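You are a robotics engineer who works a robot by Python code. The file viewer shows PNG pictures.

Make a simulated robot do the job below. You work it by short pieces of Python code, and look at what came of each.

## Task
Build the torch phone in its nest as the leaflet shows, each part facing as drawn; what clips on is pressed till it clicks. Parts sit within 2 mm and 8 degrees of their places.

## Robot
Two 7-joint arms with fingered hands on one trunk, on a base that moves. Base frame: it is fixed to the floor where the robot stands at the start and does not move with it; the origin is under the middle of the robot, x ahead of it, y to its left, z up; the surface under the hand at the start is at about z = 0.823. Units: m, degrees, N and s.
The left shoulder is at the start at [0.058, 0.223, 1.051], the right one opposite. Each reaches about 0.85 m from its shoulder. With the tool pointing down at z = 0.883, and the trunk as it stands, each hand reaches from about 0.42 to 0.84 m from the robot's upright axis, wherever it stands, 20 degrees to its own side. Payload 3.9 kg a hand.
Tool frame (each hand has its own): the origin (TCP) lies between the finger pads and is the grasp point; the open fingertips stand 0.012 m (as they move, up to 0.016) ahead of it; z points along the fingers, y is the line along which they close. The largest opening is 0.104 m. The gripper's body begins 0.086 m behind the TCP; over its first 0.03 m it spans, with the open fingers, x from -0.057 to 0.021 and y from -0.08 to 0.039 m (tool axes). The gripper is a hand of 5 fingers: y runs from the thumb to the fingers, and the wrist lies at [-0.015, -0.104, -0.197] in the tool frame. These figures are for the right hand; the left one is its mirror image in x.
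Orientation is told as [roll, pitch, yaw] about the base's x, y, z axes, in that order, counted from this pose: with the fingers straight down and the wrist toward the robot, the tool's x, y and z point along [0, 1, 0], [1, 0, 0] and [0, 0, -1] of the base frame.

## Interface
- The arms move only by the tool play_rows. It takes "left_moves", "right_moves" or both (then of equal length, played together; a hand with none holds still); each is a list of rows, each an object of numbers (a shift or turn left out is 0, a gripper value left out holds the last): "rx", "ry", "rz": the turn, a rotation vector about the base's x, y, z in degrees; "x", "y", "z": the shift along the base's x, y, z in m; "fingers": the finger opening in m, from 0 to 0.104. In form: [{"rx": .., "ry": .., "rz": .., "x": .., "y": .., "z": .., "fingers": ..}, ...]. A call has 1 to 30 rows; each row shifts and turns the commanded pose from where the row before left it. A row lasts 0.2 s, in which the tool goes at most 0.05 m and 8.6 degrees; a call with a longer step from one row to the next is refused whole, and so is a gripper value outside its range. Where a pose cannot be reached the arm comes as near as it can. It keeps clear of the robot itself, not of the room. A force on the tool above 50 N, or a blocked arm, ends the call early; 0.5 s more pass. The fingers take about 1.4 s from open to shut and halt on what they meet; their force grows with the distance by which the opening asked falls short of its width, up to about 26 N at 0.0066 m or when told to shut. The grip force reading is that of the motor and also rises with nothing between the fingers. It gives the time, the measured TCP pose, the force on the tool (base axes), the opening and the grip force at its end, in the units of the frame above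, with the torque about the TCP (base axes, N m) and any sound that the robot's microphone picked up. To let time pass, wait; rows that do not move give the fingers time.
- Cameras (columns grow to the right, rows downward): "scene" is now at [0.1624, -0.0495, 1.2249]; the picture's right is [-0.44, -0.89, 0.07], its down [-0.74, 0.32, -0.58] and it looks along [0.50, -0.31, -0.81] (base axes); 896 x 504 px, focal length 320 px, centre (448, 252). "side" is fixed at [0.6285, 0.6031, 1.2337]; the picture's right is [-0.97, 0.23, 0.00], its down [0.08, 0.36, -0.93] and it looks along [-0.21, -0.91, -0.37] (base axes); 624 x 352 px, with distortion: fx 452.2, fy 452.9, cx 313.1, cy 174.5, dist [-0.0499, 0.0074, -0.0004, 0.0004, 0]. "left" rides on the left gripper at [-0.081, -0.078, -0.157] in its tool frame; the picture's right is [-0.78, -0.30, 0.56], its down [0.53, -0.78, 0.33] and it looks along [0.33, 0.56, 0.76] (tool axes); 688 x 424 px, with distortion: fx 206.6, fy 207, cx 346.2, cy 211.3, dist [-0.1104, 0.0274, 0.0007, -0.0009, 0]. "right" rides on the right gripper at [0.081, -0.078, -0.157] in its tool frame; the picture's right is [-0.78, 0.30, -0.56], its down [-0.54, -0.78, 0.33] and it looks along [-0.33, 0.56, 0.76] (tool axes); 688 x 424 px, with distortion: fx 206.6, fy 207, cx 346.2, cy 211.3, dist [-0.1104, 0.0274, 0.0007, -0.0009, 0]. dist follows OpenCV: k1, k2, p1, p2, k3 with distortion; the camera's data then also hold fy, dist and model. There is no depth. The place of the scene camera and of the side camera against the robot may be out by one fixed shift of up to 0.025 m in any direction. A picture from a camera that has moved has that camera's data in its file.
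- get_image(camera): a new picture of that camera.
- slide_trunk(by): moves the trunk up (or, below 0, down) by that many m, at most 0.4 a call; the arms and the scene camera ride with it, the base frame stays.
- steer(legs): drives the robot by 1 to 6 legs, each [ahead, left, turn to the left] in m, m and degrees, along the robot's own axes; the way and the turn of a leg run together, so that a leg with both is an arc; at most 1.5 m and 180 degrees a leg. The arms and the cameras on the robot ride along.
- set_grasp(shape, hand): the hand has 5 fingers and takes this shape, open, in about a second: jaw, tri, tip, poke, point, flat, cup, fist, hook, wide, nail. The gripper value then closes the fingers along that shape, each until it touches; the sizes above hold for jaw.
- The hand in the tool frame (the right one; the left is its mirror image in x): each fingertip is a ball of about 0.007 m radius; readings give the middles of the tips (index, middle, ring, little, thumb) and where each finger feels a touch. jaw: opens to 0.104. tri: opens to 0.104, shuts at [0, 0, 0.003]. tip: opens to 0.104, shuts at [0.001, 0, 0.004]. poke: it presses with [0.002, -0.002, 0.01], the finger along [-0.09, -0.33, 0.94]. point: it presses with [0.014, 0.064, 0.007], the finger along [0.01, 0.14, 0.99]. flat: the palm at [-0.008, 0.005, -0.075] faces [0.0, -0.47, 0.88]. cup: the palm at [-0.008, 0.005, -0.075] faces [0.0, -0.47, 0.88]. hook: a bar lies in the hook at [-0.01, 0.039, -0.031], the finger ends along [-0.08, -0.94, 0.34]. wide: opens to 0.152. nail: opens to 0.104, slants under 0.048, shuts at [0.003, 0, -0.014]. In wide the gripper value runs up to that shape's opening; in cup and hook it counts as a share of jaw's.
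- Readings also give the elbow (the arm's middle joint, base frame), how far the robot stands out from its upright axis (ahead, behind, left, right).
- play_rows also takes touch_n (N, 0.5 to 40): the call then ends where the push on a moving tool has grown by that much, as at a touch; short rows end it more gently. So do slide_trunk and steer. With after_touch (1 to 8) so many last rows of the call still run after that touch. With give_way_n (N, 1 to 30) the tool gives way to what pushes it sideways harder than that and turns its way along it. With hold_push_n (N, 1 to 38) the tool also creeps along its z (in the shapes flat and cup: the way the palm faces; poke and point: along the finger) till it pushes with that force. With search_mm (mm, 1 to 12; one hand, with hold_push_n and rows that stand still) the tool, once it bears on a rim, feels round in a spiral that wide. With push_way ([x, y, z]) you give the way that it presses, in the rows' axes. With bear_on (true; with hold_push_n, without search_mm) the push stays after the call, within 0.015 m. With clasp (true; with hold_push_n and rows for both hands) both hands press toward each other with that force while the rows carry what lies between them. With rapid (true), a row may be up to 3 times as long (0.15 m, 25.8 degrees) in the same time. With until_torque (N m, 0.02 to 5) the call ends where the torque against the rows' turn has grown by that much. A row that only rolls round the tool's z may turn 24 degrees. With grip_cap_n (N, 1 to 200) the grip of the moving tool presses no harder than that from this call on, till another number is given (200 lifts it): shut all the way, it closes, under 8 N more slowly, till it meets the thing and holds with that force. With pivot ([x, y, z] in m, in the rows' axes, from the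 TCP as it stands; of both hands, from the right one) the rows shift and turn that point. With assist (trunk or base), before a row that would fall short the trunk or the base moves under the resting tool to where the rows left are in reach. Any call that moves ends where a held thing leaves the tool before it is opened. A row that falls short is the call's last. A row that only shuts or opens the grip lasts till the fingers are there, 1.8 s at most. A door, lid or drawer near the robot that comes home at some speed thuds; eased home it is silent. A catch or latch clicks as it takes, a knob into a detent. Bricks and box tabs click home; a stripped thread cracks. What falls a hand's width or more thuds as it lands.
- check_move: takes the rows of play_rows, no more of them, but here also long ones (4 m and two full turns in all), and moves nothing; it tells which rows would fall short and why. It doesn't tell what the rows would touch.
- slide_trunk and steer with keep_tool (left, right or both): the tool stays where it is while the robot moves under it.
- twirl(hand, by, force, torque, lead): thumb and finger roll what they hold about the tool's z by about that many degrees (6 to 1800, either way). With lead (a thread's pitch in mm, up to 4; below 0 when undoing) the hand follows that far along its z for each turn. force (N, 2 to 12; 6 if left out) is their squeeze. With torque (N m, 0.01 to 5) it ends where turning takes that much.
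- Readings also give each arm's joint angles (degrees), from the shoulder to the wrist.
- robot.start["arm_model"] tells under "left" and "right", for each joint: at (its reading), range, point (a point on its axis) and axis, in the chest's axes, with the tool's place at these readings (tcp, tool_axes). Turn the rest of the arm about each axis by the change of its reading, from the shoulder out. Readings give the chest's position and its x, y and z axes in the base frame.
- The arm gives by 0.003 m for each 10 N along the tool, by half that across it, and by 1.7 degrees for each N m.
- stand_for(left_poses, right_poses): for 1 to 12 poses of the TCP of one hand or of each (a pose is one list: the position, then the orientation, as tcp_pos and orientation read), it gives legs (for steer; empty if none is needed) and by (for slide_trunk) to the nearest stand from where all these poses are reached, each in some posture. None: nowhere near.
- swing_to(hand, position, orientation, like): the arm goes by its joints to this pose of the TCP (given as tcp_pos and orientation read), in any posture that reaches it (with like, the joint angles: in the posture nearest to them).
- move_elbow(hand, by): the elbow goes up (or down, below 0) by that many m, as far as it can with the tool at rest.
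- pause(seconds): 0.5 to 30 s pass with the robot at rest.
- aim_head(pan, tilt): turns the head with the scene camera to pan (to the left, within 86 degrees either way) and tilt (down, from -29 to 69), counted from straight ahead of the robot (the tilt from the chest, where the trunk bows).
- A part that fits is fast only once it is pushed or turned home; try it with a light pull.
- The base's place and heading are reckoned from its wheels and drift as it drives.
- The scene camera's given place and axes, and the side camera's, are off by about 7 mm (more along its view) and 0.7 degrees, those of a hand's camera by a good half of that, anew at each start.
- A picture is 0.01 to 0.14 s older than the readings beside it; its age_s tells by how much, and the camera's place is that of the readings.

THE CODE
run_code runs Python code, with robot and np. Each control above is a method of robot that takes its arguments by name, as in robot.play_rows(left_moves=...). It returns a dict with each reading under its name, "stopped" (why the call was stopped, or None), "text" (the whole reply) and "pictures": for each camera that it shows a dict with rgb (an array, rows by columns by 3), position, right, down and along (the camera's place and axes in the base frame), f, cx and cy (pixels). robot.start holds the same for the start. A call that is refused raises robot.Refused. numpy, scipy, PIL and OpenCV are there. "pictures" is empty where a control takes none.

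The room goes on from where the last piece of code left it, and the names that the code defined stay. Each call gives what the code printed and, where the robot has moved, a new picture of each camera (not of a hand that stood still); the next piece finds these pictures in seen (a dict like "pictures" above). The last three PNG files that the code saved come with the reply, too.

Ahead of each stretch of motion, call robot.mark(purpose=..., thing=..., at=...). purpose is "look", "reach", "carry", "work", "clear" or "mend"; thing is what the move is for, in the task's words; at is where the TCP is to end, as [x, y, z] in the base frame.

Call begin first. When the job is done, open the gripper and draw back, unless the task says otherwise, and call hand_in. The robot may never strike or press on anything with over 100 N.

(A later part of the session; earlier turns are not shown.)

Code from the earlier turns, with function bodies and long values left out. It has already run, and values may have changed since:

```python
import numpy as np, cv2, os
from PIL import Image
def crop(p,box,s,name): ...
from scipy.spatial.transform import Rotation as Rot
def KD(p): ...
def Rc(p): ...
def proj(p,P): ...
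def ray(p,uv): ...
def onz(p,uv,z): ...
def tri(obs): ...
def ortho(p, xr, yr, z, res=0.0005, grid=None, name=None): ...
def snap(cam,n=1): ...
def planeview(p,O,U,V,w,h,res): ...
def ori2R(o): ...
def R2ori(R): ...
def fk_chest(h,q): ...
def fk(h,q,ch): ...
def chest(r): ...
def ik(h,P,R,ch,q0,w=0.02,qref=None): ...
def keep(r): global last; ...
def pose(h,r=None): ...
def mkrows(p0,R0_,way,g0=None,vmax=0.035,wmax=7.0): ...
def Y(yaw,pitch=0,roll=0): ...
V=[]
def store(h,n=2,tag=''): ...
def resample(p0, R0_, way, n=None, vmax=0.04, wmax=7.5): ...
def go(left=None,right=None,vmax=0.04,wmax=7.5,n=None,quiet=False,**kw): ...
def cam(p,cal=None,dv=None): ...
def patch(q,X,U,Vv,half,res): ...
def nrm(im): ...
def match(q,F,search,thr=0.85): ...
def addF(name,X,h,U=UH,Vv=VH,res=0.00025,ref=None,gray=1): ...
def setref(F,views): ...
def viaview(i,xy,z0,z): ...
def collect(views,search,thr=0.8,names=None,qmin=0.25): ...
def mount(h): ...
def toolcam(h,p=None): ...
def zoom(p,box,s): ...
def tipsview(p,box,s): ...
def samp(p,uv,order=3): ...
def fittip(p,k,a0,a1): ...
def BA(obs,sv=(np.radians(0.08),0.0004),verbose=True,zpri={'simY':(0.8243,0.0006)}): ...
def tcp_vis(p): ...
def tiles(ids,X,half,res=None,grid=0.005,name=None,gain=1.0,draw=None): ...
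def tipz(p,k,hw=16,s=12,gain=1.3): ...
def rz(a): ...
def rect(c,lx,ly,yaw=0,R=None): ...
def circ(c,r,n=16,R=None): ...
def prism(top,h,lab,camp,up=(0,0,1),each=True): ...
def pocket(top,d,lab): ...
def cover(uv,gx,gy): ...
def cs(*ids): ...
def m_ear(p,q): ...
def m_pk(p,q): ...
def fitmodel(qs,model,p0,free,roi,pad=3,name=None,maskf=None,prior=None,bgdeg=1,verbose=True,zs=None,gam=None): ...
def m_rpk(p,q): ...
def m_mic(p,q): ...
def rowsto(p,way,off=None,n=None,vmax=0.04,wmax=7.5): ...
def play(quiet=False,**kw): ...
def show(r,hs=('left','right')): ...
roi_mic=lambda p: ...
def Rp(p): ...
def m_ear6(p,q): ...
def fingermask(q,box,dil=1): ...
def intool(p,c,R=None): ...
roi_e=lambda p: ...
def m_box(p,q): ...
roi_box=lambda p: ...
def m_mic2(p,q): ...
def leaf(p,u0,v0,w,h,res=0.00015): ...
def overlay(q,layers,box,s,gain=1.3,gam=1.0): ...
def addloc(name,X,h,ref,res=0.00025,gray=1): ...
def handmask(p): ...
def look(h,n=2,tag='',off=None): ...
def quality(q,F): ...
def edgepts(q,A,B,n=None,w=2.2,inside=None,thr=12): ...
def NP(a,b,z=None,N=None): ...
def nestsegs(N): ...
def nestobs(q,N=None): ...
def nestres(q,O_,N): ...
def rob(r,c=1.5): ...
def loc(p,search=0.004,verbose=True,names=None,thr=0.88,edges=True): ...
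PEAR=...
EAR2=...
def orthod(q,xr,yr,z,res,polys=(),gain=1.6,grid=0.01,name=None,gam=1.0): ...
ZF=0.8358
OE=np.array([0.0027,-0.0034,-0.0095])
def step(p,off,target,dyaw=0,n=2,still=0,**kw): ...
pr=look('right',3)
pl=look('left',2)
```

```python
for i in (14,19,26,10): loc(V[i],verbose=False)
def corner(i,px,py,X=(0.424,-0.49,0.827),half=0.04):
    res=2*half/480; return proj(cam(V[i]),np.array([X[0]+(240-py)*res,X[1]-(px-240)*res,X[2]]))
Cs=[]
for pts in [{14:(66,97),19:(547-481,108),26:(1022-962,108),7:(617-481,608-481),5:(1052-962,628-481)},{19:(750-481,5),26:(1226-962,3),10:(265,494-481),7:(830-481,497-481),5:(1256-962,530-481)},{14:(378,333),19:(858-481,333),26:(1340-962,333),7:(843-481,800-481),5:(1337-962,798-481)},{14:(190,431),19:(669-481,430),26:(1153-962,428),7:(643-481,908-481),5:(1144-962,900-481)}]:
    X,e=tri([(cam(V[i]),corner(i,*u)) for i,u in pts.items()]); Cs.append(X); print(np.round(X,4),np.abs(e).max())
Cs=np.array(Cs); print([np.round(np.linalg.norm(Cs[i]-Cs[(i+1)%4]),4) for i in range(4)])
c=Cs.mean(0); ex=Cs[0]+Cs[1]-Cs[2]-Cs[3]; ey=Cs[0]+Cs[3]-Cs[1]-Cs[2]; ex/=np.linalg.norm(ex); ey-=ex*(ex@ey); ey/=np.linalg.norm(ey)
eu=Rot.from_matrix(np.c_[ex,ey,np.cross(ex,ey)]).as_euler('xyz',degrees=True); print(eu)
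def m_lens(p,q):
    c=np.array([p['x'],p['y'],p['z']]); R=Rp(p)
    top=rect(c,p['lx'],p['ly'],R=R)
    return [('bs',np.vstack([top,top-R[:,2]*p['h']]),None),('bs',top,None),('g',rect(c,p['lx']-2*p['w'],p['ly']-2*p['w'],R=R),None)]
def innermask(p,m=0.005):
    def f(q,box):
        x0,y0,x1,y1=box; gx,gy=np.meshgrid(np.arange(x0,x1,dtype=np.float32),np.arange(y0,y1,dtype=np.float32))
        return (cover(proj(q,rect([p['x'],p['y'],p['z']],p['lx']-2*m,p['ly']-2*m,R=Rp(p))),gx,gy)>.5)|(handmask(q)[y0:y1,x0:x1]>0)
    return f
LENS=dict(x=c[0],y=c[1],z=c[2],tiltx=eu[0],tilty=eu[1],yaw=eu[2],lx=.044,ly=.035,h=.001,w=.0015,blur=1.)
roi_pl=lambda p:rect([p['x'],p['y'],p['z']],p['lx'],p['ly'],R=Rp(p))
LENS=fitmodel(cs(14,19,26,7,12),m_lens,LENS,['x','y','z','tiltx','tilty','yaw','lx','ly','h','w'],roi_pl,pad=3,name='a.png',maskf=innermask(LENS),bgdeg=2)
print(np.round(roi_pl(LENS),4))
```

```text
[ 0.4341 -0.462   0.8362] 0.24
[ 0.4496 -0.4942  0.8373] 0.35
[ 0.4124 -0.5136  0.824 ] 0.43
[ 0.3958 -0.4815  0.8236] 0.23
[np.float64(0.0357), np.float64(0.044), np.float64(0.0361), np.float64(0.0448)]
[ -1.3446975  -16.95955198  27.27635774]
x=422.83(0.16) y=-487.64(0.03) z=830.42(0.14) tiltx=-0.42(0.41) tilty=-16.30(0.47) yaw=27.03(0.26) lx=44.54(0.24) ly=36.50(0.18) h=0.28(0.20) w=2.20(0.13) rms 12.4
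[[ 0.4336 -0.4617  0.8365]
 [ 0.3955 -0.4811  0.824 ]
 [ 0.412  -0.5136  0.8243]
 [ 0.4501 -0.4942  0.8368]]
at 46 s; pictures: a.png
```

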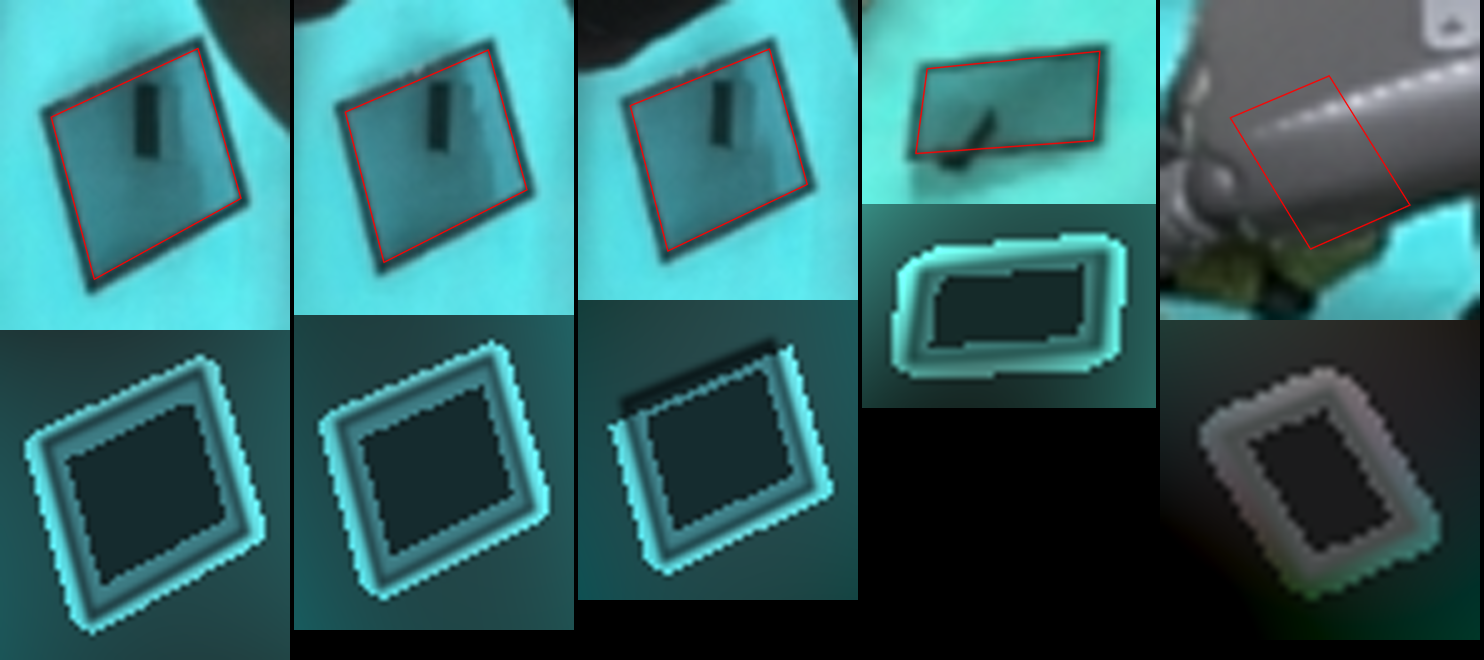

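```python
LENS['h']=.001
LENS=fitmodel(cs(14,19,26,7,30,10),m_lens,LENS,['x','y','z','tiltx','tilty','yaw','lx','ly','w'],roi_pl,pad=2,maskf=innermask(LENS,0.004),bgdeg=2)
RL=Rp(LENS); RG=np.c_[-RL[:,0],RL[:,1],-RL[:,2]]; print(R2ori(RG))
CL=np.array([LENS['x'],LENS['y'],LENS['z']]); OL_=np.array([0.0022,-0.002,-0.009])
t,R=tcp_vis(V[44])
rows=resample(t,R,[(CL+[-.02,0.02,0.04]-RG@OL_,RG),(CL-RG@OL_,RG),(CL+[0,0,.04]-RG@OL_,RG),(np.array([.34,-.33,.87]),Y(50)),(np.array([.317,-.211,.86]),Y(0)),(np.array([.317,-.213,.827]),Y(0))],vmax=.05,wmax=12)
print(len(rows)); print(robot.check_move(right_moves=rows)['text'])
q,e,er=ik('right',CL-RG@OL_,RG,chest(last),np.array(last['right_joint angles'])); print(q,e,er)
def m_rec(p,q):
    top=rect([p['x'],p['y'],ZF],p['lx'],p['ly'],p['yaw']); b=top-[0,0,p['d']]; L=[]
    for i in range(4):
        j=(i+1)%4; m=(top[i]+top[j])/2
        if (top.mean(0)-m)@(q['position']-m)>0: L.append(('w%d'%i,np.array([top[i],top[j],b[j],b[i]]),top))
    win=rect([p['x'],p['y'],ZF-p['d']],p['lx']-2*p['e'],p['ly']-2*p['e'],p['yaw'])
    return [('p',top,None)]+L+[('o',win,top)]
def recmask(p,notch=False):
    def f(q,box):
        x0,y0,x1,y1=box; gx,gy=np.meshgrid(np.arange(x0,x1,dtype=np.float32),np.arange(y0,y1,dtype=np.float32))
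        m=(cover(proj(q,rect([p['x'],p['y'],ZF-p['d']],p['lx']-2*p['e']-.004,p['ly']-2*p['e']-.004,p['yaw'])),gx,gy)>.5)|(handmask(q)[y0:y1,x0:x1]>0)
        if notch: m|=cover(proj(q,rect([p['x'],p['y'],ZF],.06,.02,0)),gx,gy)>.5
        return m
    return f
roi_rec=lambda p:rect([p['x'],p['y'],ZF],p['lx']+.005,p['ly']+.003,p['yaw'])
RD=dict(x=.3174,y=-.211,lx=.0372,ly=.0455,d=.004,e=.002,yaw=-.45,blur=1.)
RD=fitmodel(cs(35,34,28,7),m_rec,RD,['x','y','lx','ly','d','e'],roi_rec,pad=0,maskf=recmask(RD,True),name='a.png')
RK=dict(x=.317,y=-.259,lx=.0415,ly=.0456,d=.004,e=.002,yaw=-.45,blur=1.)
RK=fitmodel(cs(35,39,44,7),m_rec,RK,['x','y','lx','ly','d','e'],roi_rec,pad=0,maskf=recmask(RK),name='b.png')
```

```text
x=422.82(0.12) y=-487.64(0.03) z=830.64(0.10) tiltx=-0.73(0.32) tilty=-15.76(0.36) yaw=26.77(0.20) lx=44.59(0.17) ly=36.19(0.12) w=2.40(0.11) rms 10.2
[-15.7592807    0.70389153 116.57376652]
18
every row is in reach
right fingertips at the last pose, as now bent (base frame): [[0.339, -0.21, 0.841], [0.313, -0.221, 0.874], [0.31, -0.237, 0.882], [0.309, -0.249, 0.889], [0.294, -0.21, 0.842]]
[  55.2138427    34.92006844  -37.16918212   57.94406329   88.80487261
  -93.67526543 -111.97373511] 0.012191906276469166 0.006740618215258232
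x=316.93(0.04) y=-211.07(0.02) lx=37.09(0.10) ly=45.78(0.09) d=4.28(0.06) e=3.13(0.05) rms 13.8
x=317.05(0.02) y=-259.15(0.03) lx=41.35(0.08) ly=45.84(0.07) d=5.14(0.05) e=2.44(0.04) rms 15.4
at 46 s; pictures: scene, side, a.png, b.png
```

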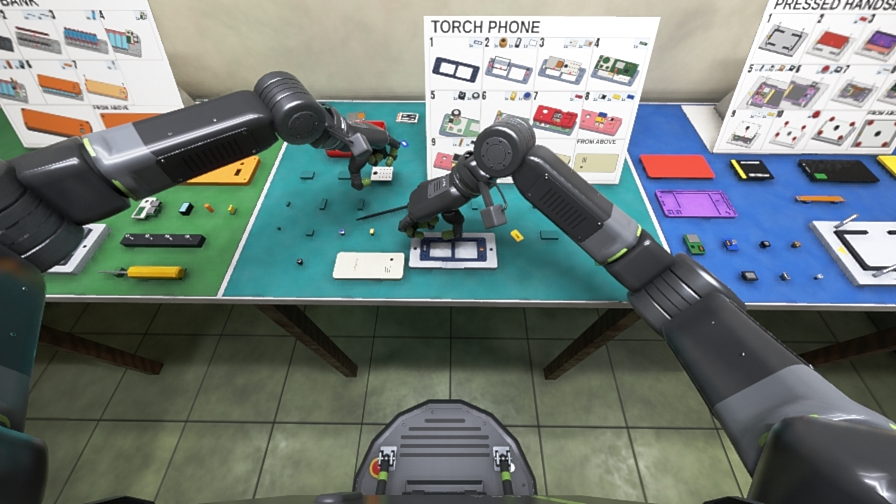

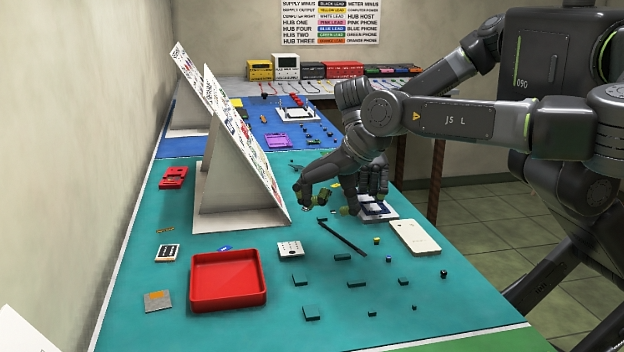

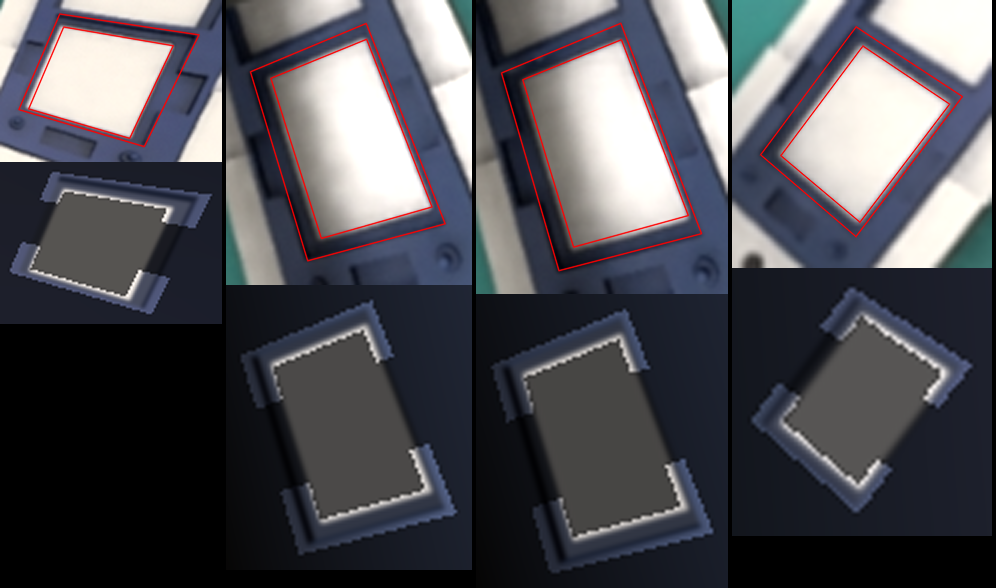

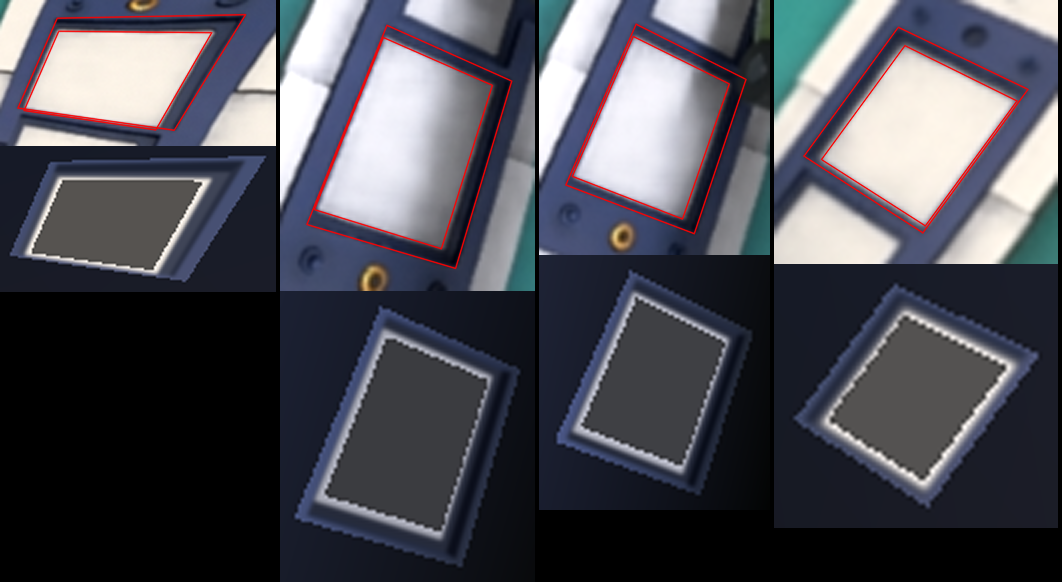

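```python
robot.mark(purpose='reach',thing='lens',at=[0.426,-0.486,0.822])
nL_=RL[:,2]
Rr=rowsto(V[44],[((0.36,-0.35,0.872),Y(100,0,-4),0.046),(CL+nL_*0.03+[-.003,0.005,0],RG),(CL+nL_*0.009,RG)],off=OL_,n=11)
r=play(right_moves=Rr)
pr=look('right',3,off=OL_); pl=look('left',2)
e=fitmodel([cam(pr)],m_lens,LENS,['x','y','yaw'],roi_pl,pad=2,maskf=innermask(LENS,0.004),bgdeg=2,name='a.png'); print(intool(pr,[e['x'],e['y'],e['z']]),intool(pr,CL))
e=fitmodel([cam(pl),cam(V[44])],m_ear,dict(EAR2,x=PEAR['x'],y=PEAR['y'],z=.8363,yaw=0.,h=.0005),['x','y','z','yaw'],lambda p:rect([p['x'],p['y'],p['z']],.02,.011,0),pad=0,name='b.png')
```

```text
t=48.3 stopped=None
 right pos [0.4253, -0.4845, 0.831] ori [-15.5, 0.5, 116.6] F [0.6, 0.4, -0.1] meanF None gap 0.0444 grip 0.2
   tips [0.0006, 0.0298, -0.0136] [0.0013, -0.0303, -0.0144] touch None
view 46 right n 5 med 0.24 max 0.77 edges 79 0.09 [ 0.13  0.19 -0.12] [-0.7  0.1 -0. ] ['simY', 'brd1', 'brd2', 'brd3', 'brd4']
  tcp [ 0.4258 -0.4845  0.8301] [-15.43, 0.43, 116.68] point [ 0.42262 -0.48823  0.83819] vis-read [ 0.5  0.  -0.9]
view 47 left n 14 med 0.15 max 1.10 edges 63 0.10 [ 0.03  0.06 -0.03] [ 0.5  0.4 -0.7] ['screwL', 'screwR', 'covhole', 'covgrill', 'simY', 'sd', 'spk', 'spudL']
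  tcp [ 0.4524 -0.0875  0.8866] [-0.21, 0.24, -35.08] point [ 0.45074 -0.08994  0.89361] vis-read [ 0.9 -0.8  0.3]
x=422.07(0.08) y=-487.58(0.12) yaw=26.33(0.31) rms 4.8
[ 4.39 -1.12 -1.78] [ 3.78 -1.51 -1.61]
x=317.51(0.03) y=-181.22(0.04) z=836.42(0.11) yaw=1.08(0.44) rms 10.6
at 48 s; pictures: scene, right, side, a.png, b.png
```

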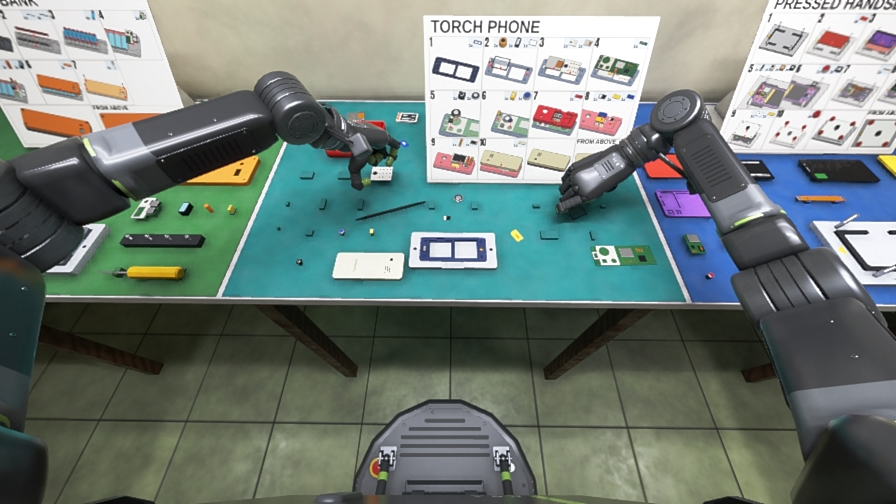

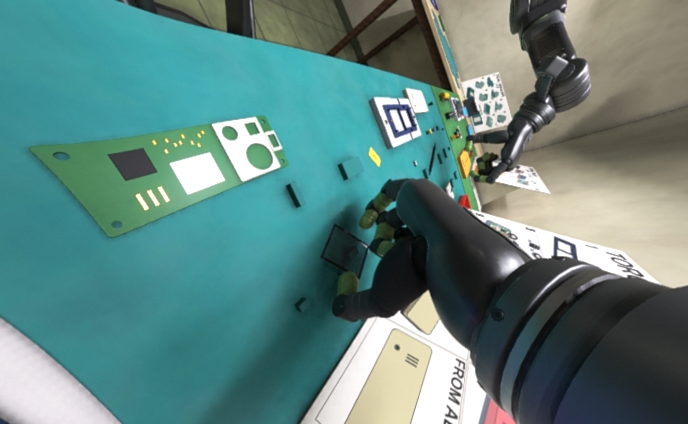

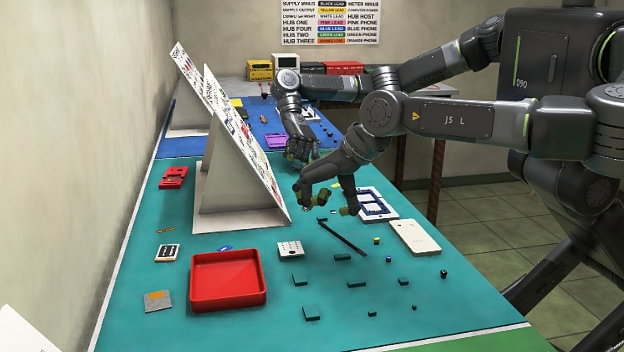

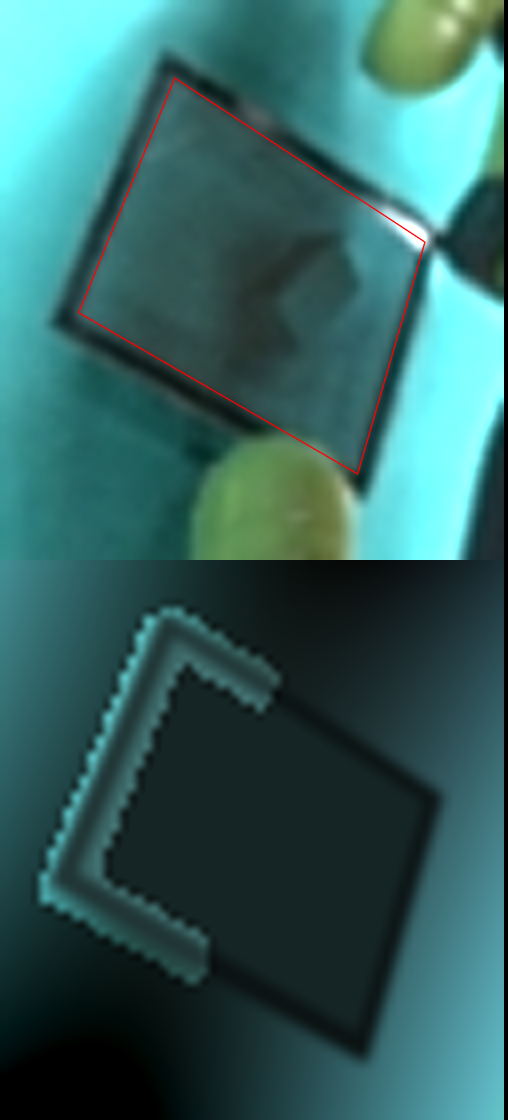

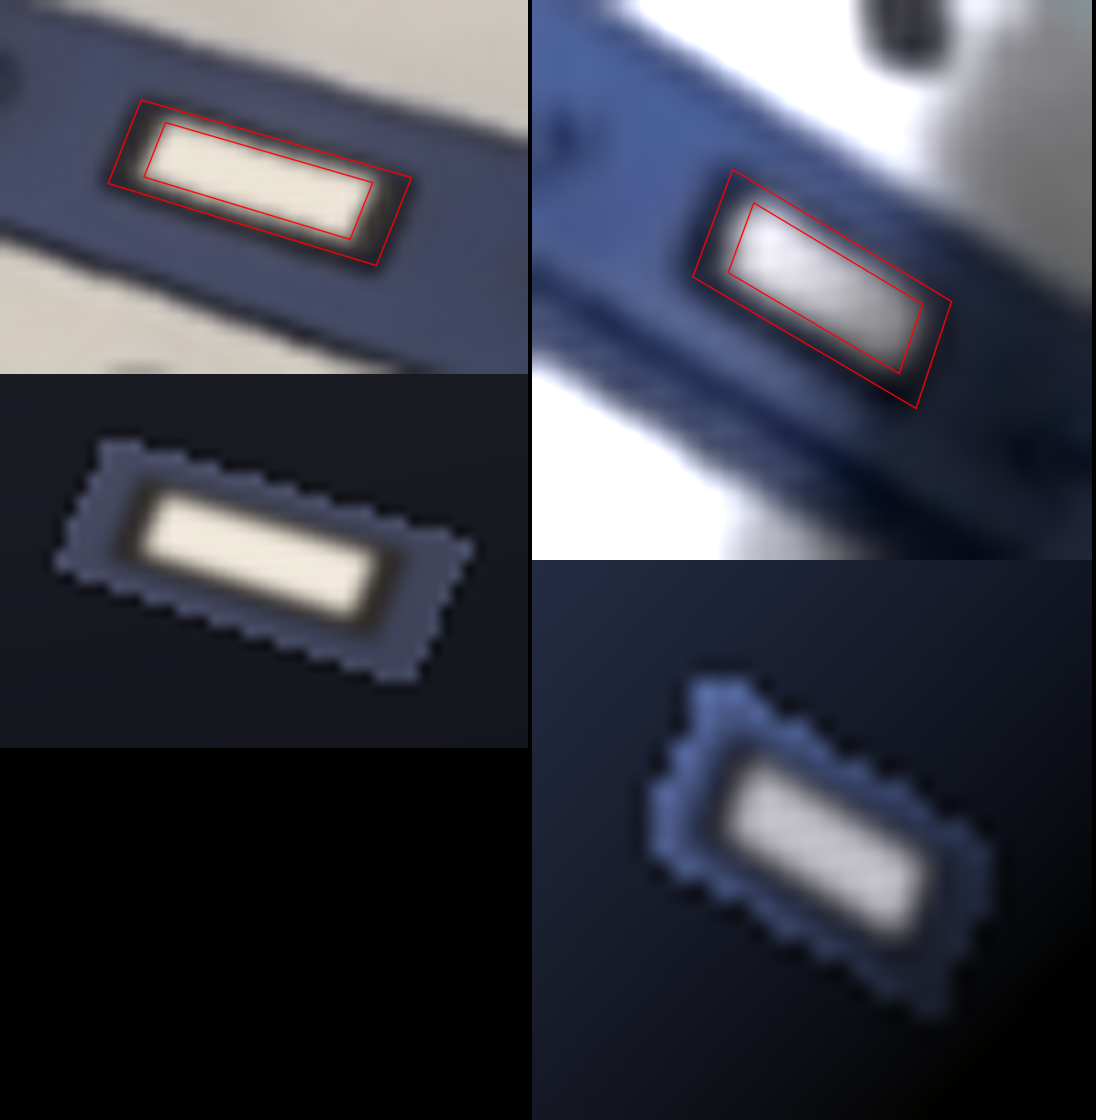

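```python
def tstep(p,cur,want,n=2):
    t,R=tcp_vis(p); d=R@(np.array(cur)-np.array(want))*1e-3
    return [dict(x=float(d[0]/n),y=float(d[1]/n),z=float(d[2]/n))]*n
r=play(right_moves=tstep(V[46],(4.1,-1.3,-1.7),(2.0,-1.5,-9.4)))
pr=look('right',2,off=OL_); ct=intool(pr,CL); print(ct)
if -10.3<ct[2]<-8.5:
    r=play(right_moves=[dict(fingers=0.0),dict(),dict(),dict()],grip_cap_n=3)
    pr=look('right',3,off=OL_)
Image.fromarray(overlay(cam(pr),[('l',roi_pl(LENS),None)],(305,200,405,300),9,1.5,0.8)).save('a.png')
```

```text
t=49.2 stopped=None
 right pos [0.4249, -0.483, 0.822] ori [-15.3, 0.6, 116.6] F [0.3, 0.1, -0.2] meanF None gap 0.0444 grip 0.1
   tips [0.0006, 0.0298, -0.0136] [0.0013, -0.0303, -0.0144] touch None
view 48 right n 5 med 0.22 max 0.83 edges 79 0.12 [ 0.02  0.09 -0.18] [-1.9 -0.6  0.5] ['simY', 'brd1', 'brd2', 'brd3', 'brd4']
  tcp [ 0.4245 -0.4846  0.8222] [-15.26, 0.56, 116.53] point [ 0.42135 -0.48832  0.83028] vis-read [-0.4 -1.6  0.2]
[ 0.55 -2.05 -8.92]
t=50.9 stopped=None
 right pos [0.425, -0.483, 0.8222] ori [-15.3, 0.6, 116.6] F [0.4, 0.0, 0.6] meanF [-0.3, 0.26, 0.12] gap 0.0299 grip 3.3
   tips [0.0019, 0.0213, -0.0132] [0.0022, -0.0251, -0.0136] touch [[-0.0019, 0.0163, -0.0079], None, None, None, [0.0028, -0.0211, -0.0089]]
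view 49 right n 5 med 0.26 max 0.83 edges 79 0.09 [ 0.03  0.09 -0.17] [-1.6 -0.4  0.4] ['simY', 'brd1', 'brd2', 'brd3', 'brd4']
  tcp [ 0.4249 -0.4844  0.8223] [-15.27, 0.56, 116.55] point [ 0.42178 -0.48816  0.8304 ] vis-read [-0.1 -1.4  0.1]
at 51 s; pictures: scene, right, side, a.png
```

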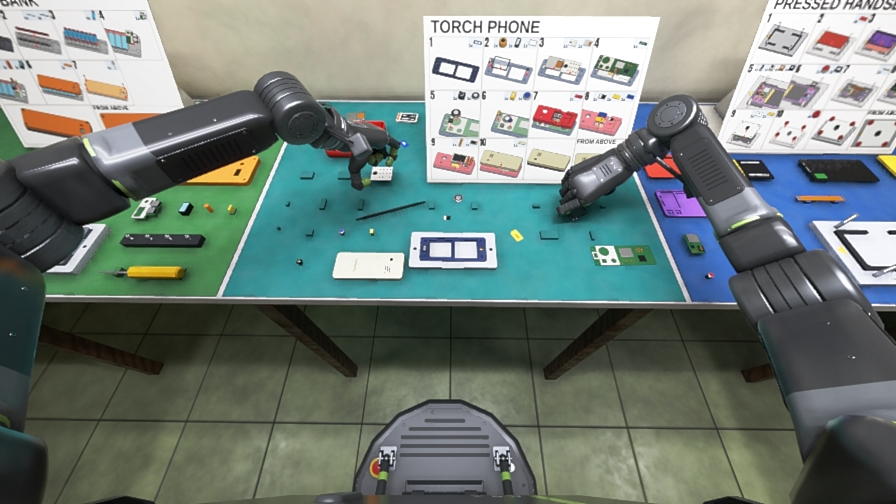

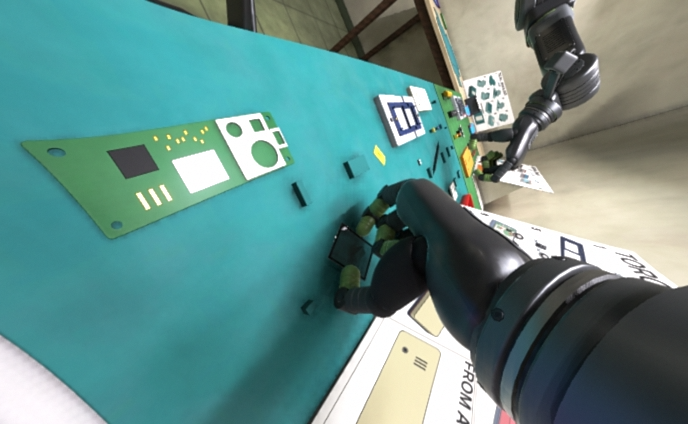

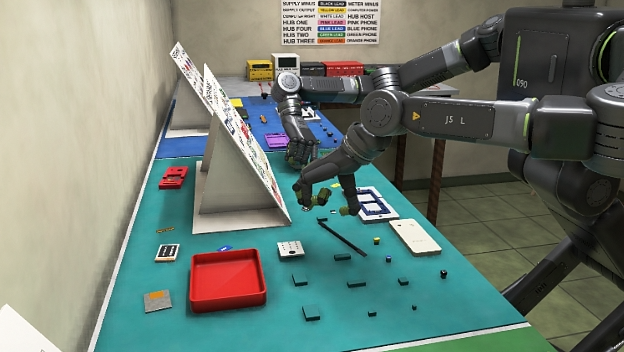

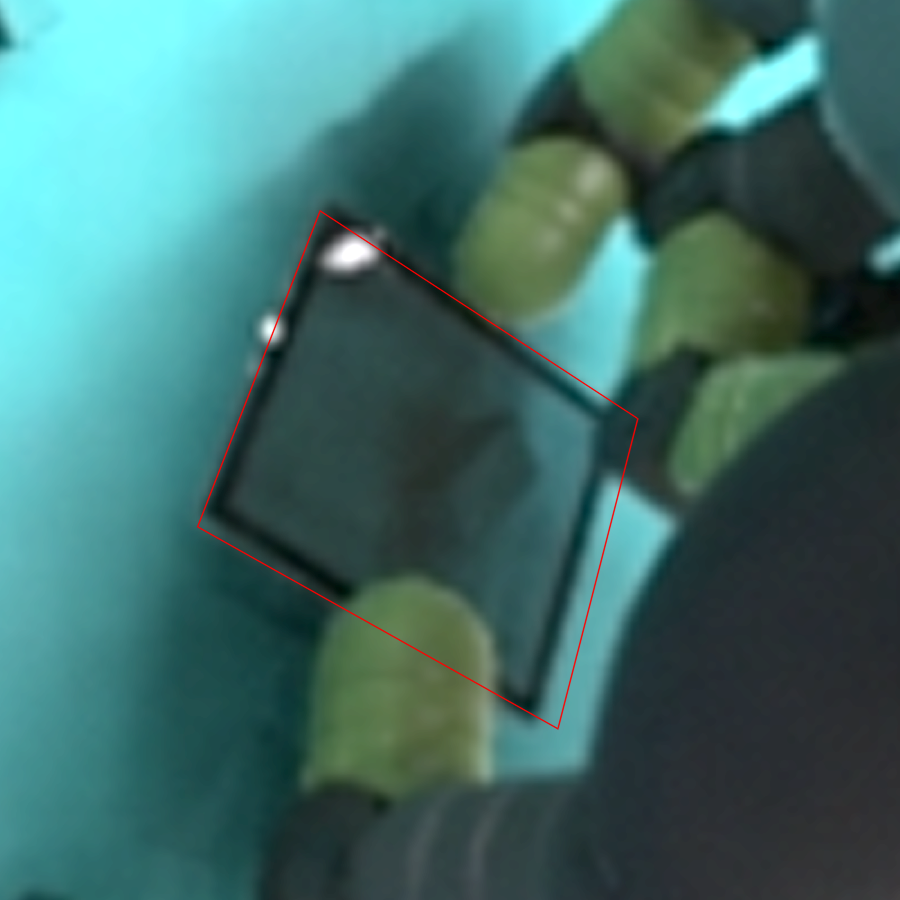

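```python
robot.mark(purpose='carry',thing='lens',at=[0.319,-0.213,0.827])
r=play(right_moves=[dict(z=0.006),dict(z=0.010),dict(z=0.012,x=-0.006,y=0.004)])
pr=look('right',3,off=OL_); ps=look('scene',2)
def capsulemask(q,box,dil=2):
    x0,y0,x1,y1=box; im=q['rgbf'][y0:y1,x0:x1]; R,G,B=im[...,0],im[...,1],im[...,2]
    m=((G>1.22*B)&(G>1.02*R)&(R>0.85*B)&(G>25)).astype(np.uint8)
    m=cv2.morphologyEx(m,cv2.MORPH_OPEN,np.ones((3,3),np.uint8))
    return cv2.dilate(m,cv2.getStructuringElement(cv2.MORPH_ELLIPSE,(2*dil+1,2*dil+1)))>0
def palmmask(q,box):
    if q['cam'] not in('left','right'): return np.zeros((box[3]-box[1],box[2]-box[0]),bool)
    poly=np.array([[0,290],[75,255],[135,255],[190,215],[255,168],[300,170],[325,195],[316,215],[328,245],[318,258],[326,284],[362,280],[368,310],[312,328],[262,305],[222,372],[215,424],[0,424]])
    if q['cam']=='right': poly=poly*[-1,1]+[696,0]
    m=np.zeros(q['rgb'].shape[:2],np.uint8); cv2.fillPoly(m,[poly.astype(np.int32)],1); return m[box[1]:box[3],box[0]:box[2]]>0
def ringmask(p,m=0.005):
    def f(q,box):
        x0,y0,x1,y1=box; gx,gy=np.meshgrid(np.arange(x0,x1,dtype=np.float32),np.arange(y0,y1,dtype=np.float32))
        return (cover(proj(q,rect([p['x'],p['y'],p['z']],p['lx']-2*m,p['ly']-2*m,R=Rp(p))),gx,gy)>.5)|capsulemask(q,box)|palmmask(q,box)
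    return f
def toworld(p,c,Rm):
    t,R=tcp_vis(p); w=t+R@c; e=Rot.from_matrix(R@Rm).as_euler('xyz',degrees=True); return dict(x=w[0],y=w[1],z=w[2],tiltx=e[0],tilty=e[1],yaw=e[2])
def totool(p,e):
    t,R=tcp_vis(p); return R.T@(np.array([e['x'],e['y'],e['z']])-t),R.T@Rp(e)
c_,Rm=totool(V[49],dict(LENS,tilty=-8.))
e=dict(LENS,**toworld(pr,c_,Rm))
for it in range(2): e=fitmodel([cam(pr)],m_lens,e,['x','y','z','tiltx','tilty','yaw'],roi_pl,pad=3,maskf=ringmask(e),bgdeg=2,name='a.png')
c_,Rm=totool(pr,e); print(np.round(c_*1e3,2),np.round(Rm,3))
cc=proj(cam(ps),np.array([e['x'],e['y'],e['z']]))
Image.fromarray(np.hstack([overlay(cam(pr),[('l',roi_pl(e),None)],(305,200,405,300),7,1.5,0.8),overlay(cam(ps),[('l',roi_pl(e),None)],(cc[0]-25,cc[1]-25,cc[0]+25.01,cc[1]+25.01),14)[:700]])).save('b.png')
```

```text
t=52.0 stopped=None
 right pos [0.4183, -0.4789, 0.852] ori [-15.6, 0.8, 116.6] F [0.1, -0.2, -0.7] meanF None gap 0.0288 grip 3.0
   tips [0.0019, 0.0213, -0.0132] [0.0022, -0.0251, -0.0136] touch [[-0.0015, 0.0175, -0.0073], None, None, None, [0.002, -0.02, -0.008]]
view 50 right n 6 med 0.18 max 0.71 edges 80 0.08 [ 0.07  0.08 -0.15] [-2.1  0.7  0.4] ['screwR', 'simY', 'brd1', 'brd2', 'brd3', 'brd4']
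  tcp [ 0.4179 -0.4806  0.8515] [-15.39, 0.68, 116.51] point [ 0.41473 -0.48431  0.85962] vis-read [-0.4 -1.7 -0.5]
view 51 scene n 27 med 0.07 max 0.35 edges 80 0.14 [-0.02  0.    0.  ] [ 0.2  0.3 -0.1] ['screwL', 'screwR', 'covhole', 'simY', 'sd', 'brd1', 'brd2', 'brd3', 'brd4', 'spudL']
x=414.88(0.38) y=-483.46(0.64) z=858.96(0.64) tiltx=-2.10(0.49) tilty=-10.57(0.51) yaw=25.50(0.38) rms 15.1
x=415.29(0.42) y=-482.87(0.73) z=858.44(0.72) tiltx=-1.93(0.51) tilty=-10.60(0.55) yaw=25.57(0.39) rms 15.6
[ 1.41 -0.95 -7.58] [[-0.996 -0.016 -0.084]
 [-0.018  1.     0.025]
 [ 0.084  0.026 -0.996]]
at 52 s; pictures: scene, right, side, a.png, b.png
```

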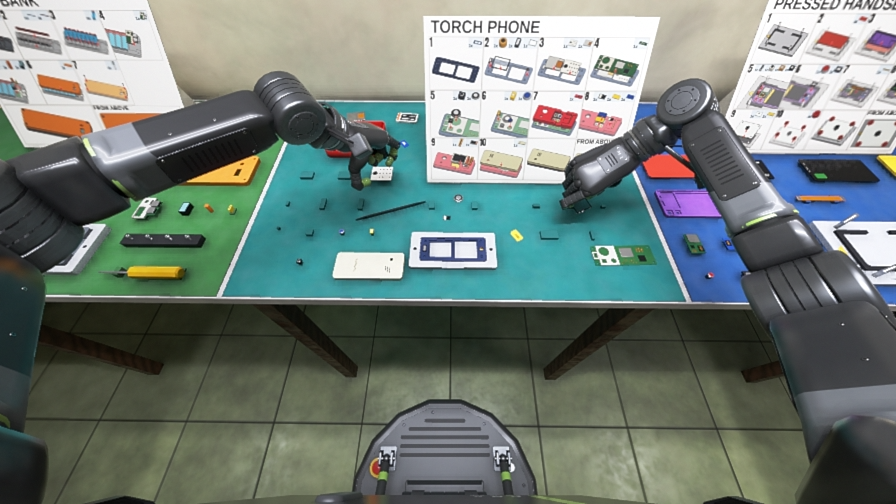

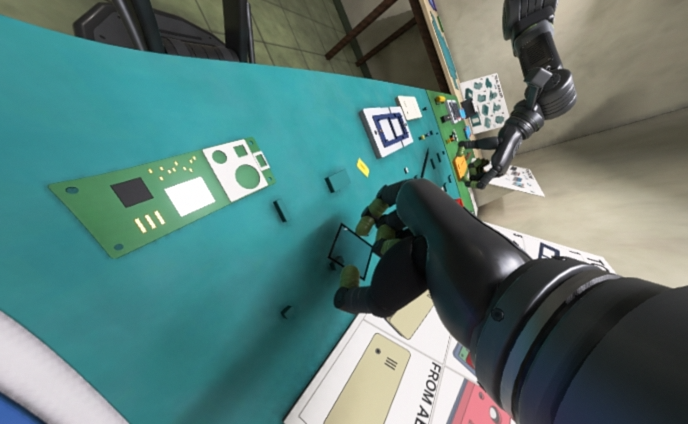

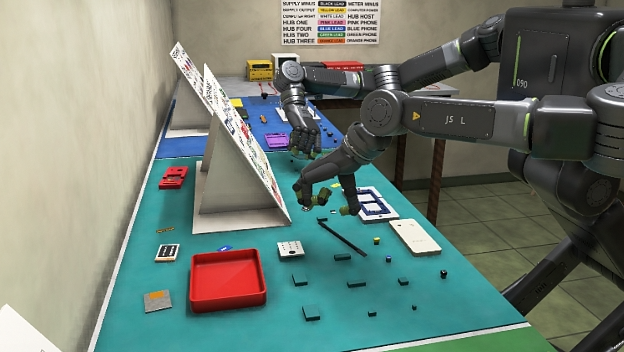

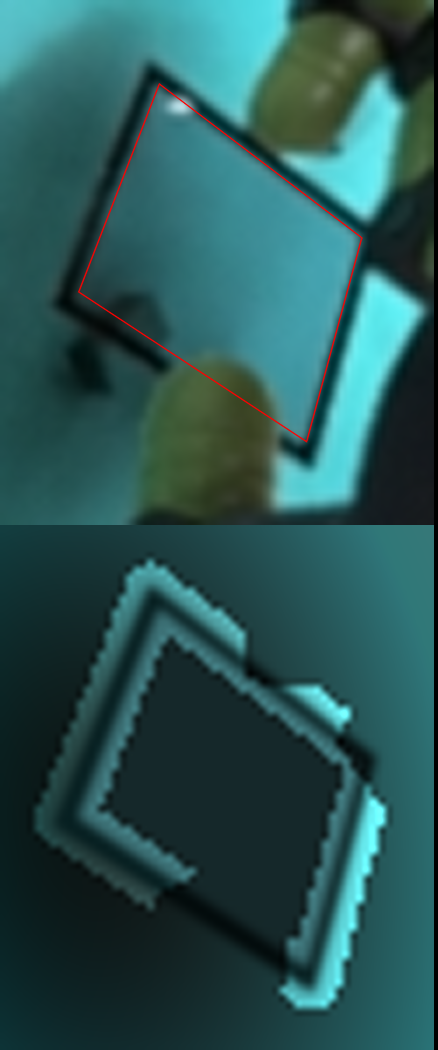

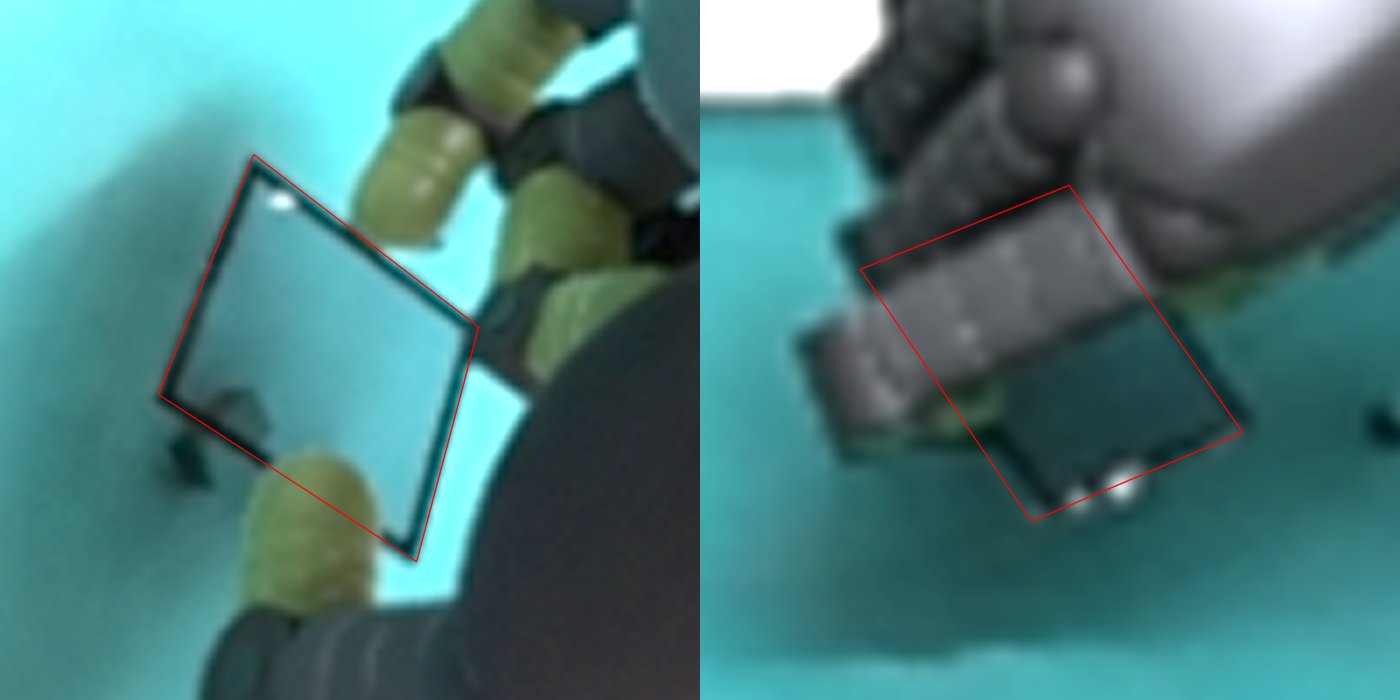

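```python
def scmask(q,box):
    if q['cam']!='scene': return ringmask(e)(q,box)
    x0,y0,x1,y1=box; gx,gy=np.meshgrid(np.arange(x0,x1,dtype=np.float32),np.arange(y0,y1,dtype=np.float32))
    c=np.array([e['x'],e['y'],e['z']])-Rp(e)[:,0]*0.02
    return cover(proj(q,rect(c,0.03,0.06,R=Rp(e))),gx,gy)<.5
e=fitmodel([cam(pr),cam(ps)],m_lens,e,['x','y','z','tiltx','tilty','yaw'],roi_pl,pad=3,maskf=scmask,bgdeg=2)
c_,Rm=totool(pr,e); print(np.round(c_*1e3,2),np.round(Rm,3))
CH,RH=c_,Rm
def Rfor(yaw,Rm=None): return rz(yaw)@(RH if Rm is None else Rm).T
TD=np.array([0.3173,-0.21107,ZF])
Rt=Rfor(-90.45); print(R2ori(Rt))
Rr=rowsto(pr,[((0.375,-0.40,0.872),Rfor(-8)),((0.33,-0.27,0.868),Rfor(-65)),(TD+[0,-0.005,0.02],Rt),(TD+[0,0,0.009],Rt)],off=CH,wmax=8.3); print(len(Rr))
ck=robot.check_move(right_moves=Rr+[dict(z=-0.012)]); print(ck['text'])
if 'every row' in ck['text']:
    r=play(right_moves=Rr); pr=look('right',3,off=CH); pl=look('left',3); ps=look('scene',2)
    e=dict(LENS,**toworld(pr,CH,RH))
    Image.fromarray(overlay(cam(pr),[('l',roi_pl(e),None)],(305,200,405,300),9,1.3,0.8)).save('a.png')
    Image.fromarray(overlay(cam(pl),[('l',roi_pl(e),None)],(490,110,688,290),5,1.3,0.8)).save('b.png')
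```

```text
x=414.83(0.29) y=-483.73(0.46) z=859.27(0.46) tiltx=-2.13(0.48) tilty=-10.05(0.41) yaw=25.77(0.36) rms 15.0
[ 1.96 -1.52 -8.58] [[-0.996 -0.012 -0.094]
 [-0.015  1.     0.028]
 [ 0.093  0.029 -0.995]]
[-5.36915072 -1.59525488  0.39357713]
15
every row is in reach
right fingertips at the last pose, as now bent (base frame): [[0.34, -0.209, 0.837], [0.315, -0.216, 0.877], [0.312, -0.232, 0.886], [0.311, -0.242, 0.893], [0.294, -0.21, 0.837]]
t=55.5 stopped=None
 right pos [0.3194, -0.2121, 0.8366] ori [-5.5, -2.0, 0.3] F [0.0, -0.2, 0.9] meanF None gap 0.0287 grip 3.3
   tips [0.0019, 0.0213, -0.0132] [0.0022, -0.0251, -0.0136] touch [[-0.0014, 0.0162, -0.0071], None, None, None, [0.0022, -0.0196, -0.0064]]
view 52 right n 16 med 0.11 max 0.36 edges 47 0.09 [ 0.07 -0.11 -0.  ] [ 0.5 -0.7  0.3] ['screwL', 'covhole', 'covgrill', 'spudL']
  tcp [ 0.3197 -0.2124  0.8354] [-5.52, -2.07, 0.46] point [ 0.31783 -0.20969  0.8437 ] vis-read [ 0.3 -0.3 -1.2]
view 53 left n 12 med 0.15 max 1.01 edges 38 0.16 [-0.07 -0.04 -0.04] [ 0.1 -0.6  0.1] ['screwL', 'covhole', 'covgrill', 'sd', 'spk', 'spudL']
  tcp [ 0.452  -0.0862  0.8867] [-0.26, 0.15, -35.08] point [ 0.45028 -0.08863  0.89372] vis-read [ 1.2 -0.2  0.3]
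view 54 scene n 27 med 0.06 max 0.31 edges 27 0.22 [-0.02 -0.01  0.01] [ 0.   0.5 -0.2] ['covhole', 'simY', 'brd1', 'brd2', 'brd3', 'brd4', 'spudL']
at 56 s; pictures: scene, right, side, a.png, b.png
```

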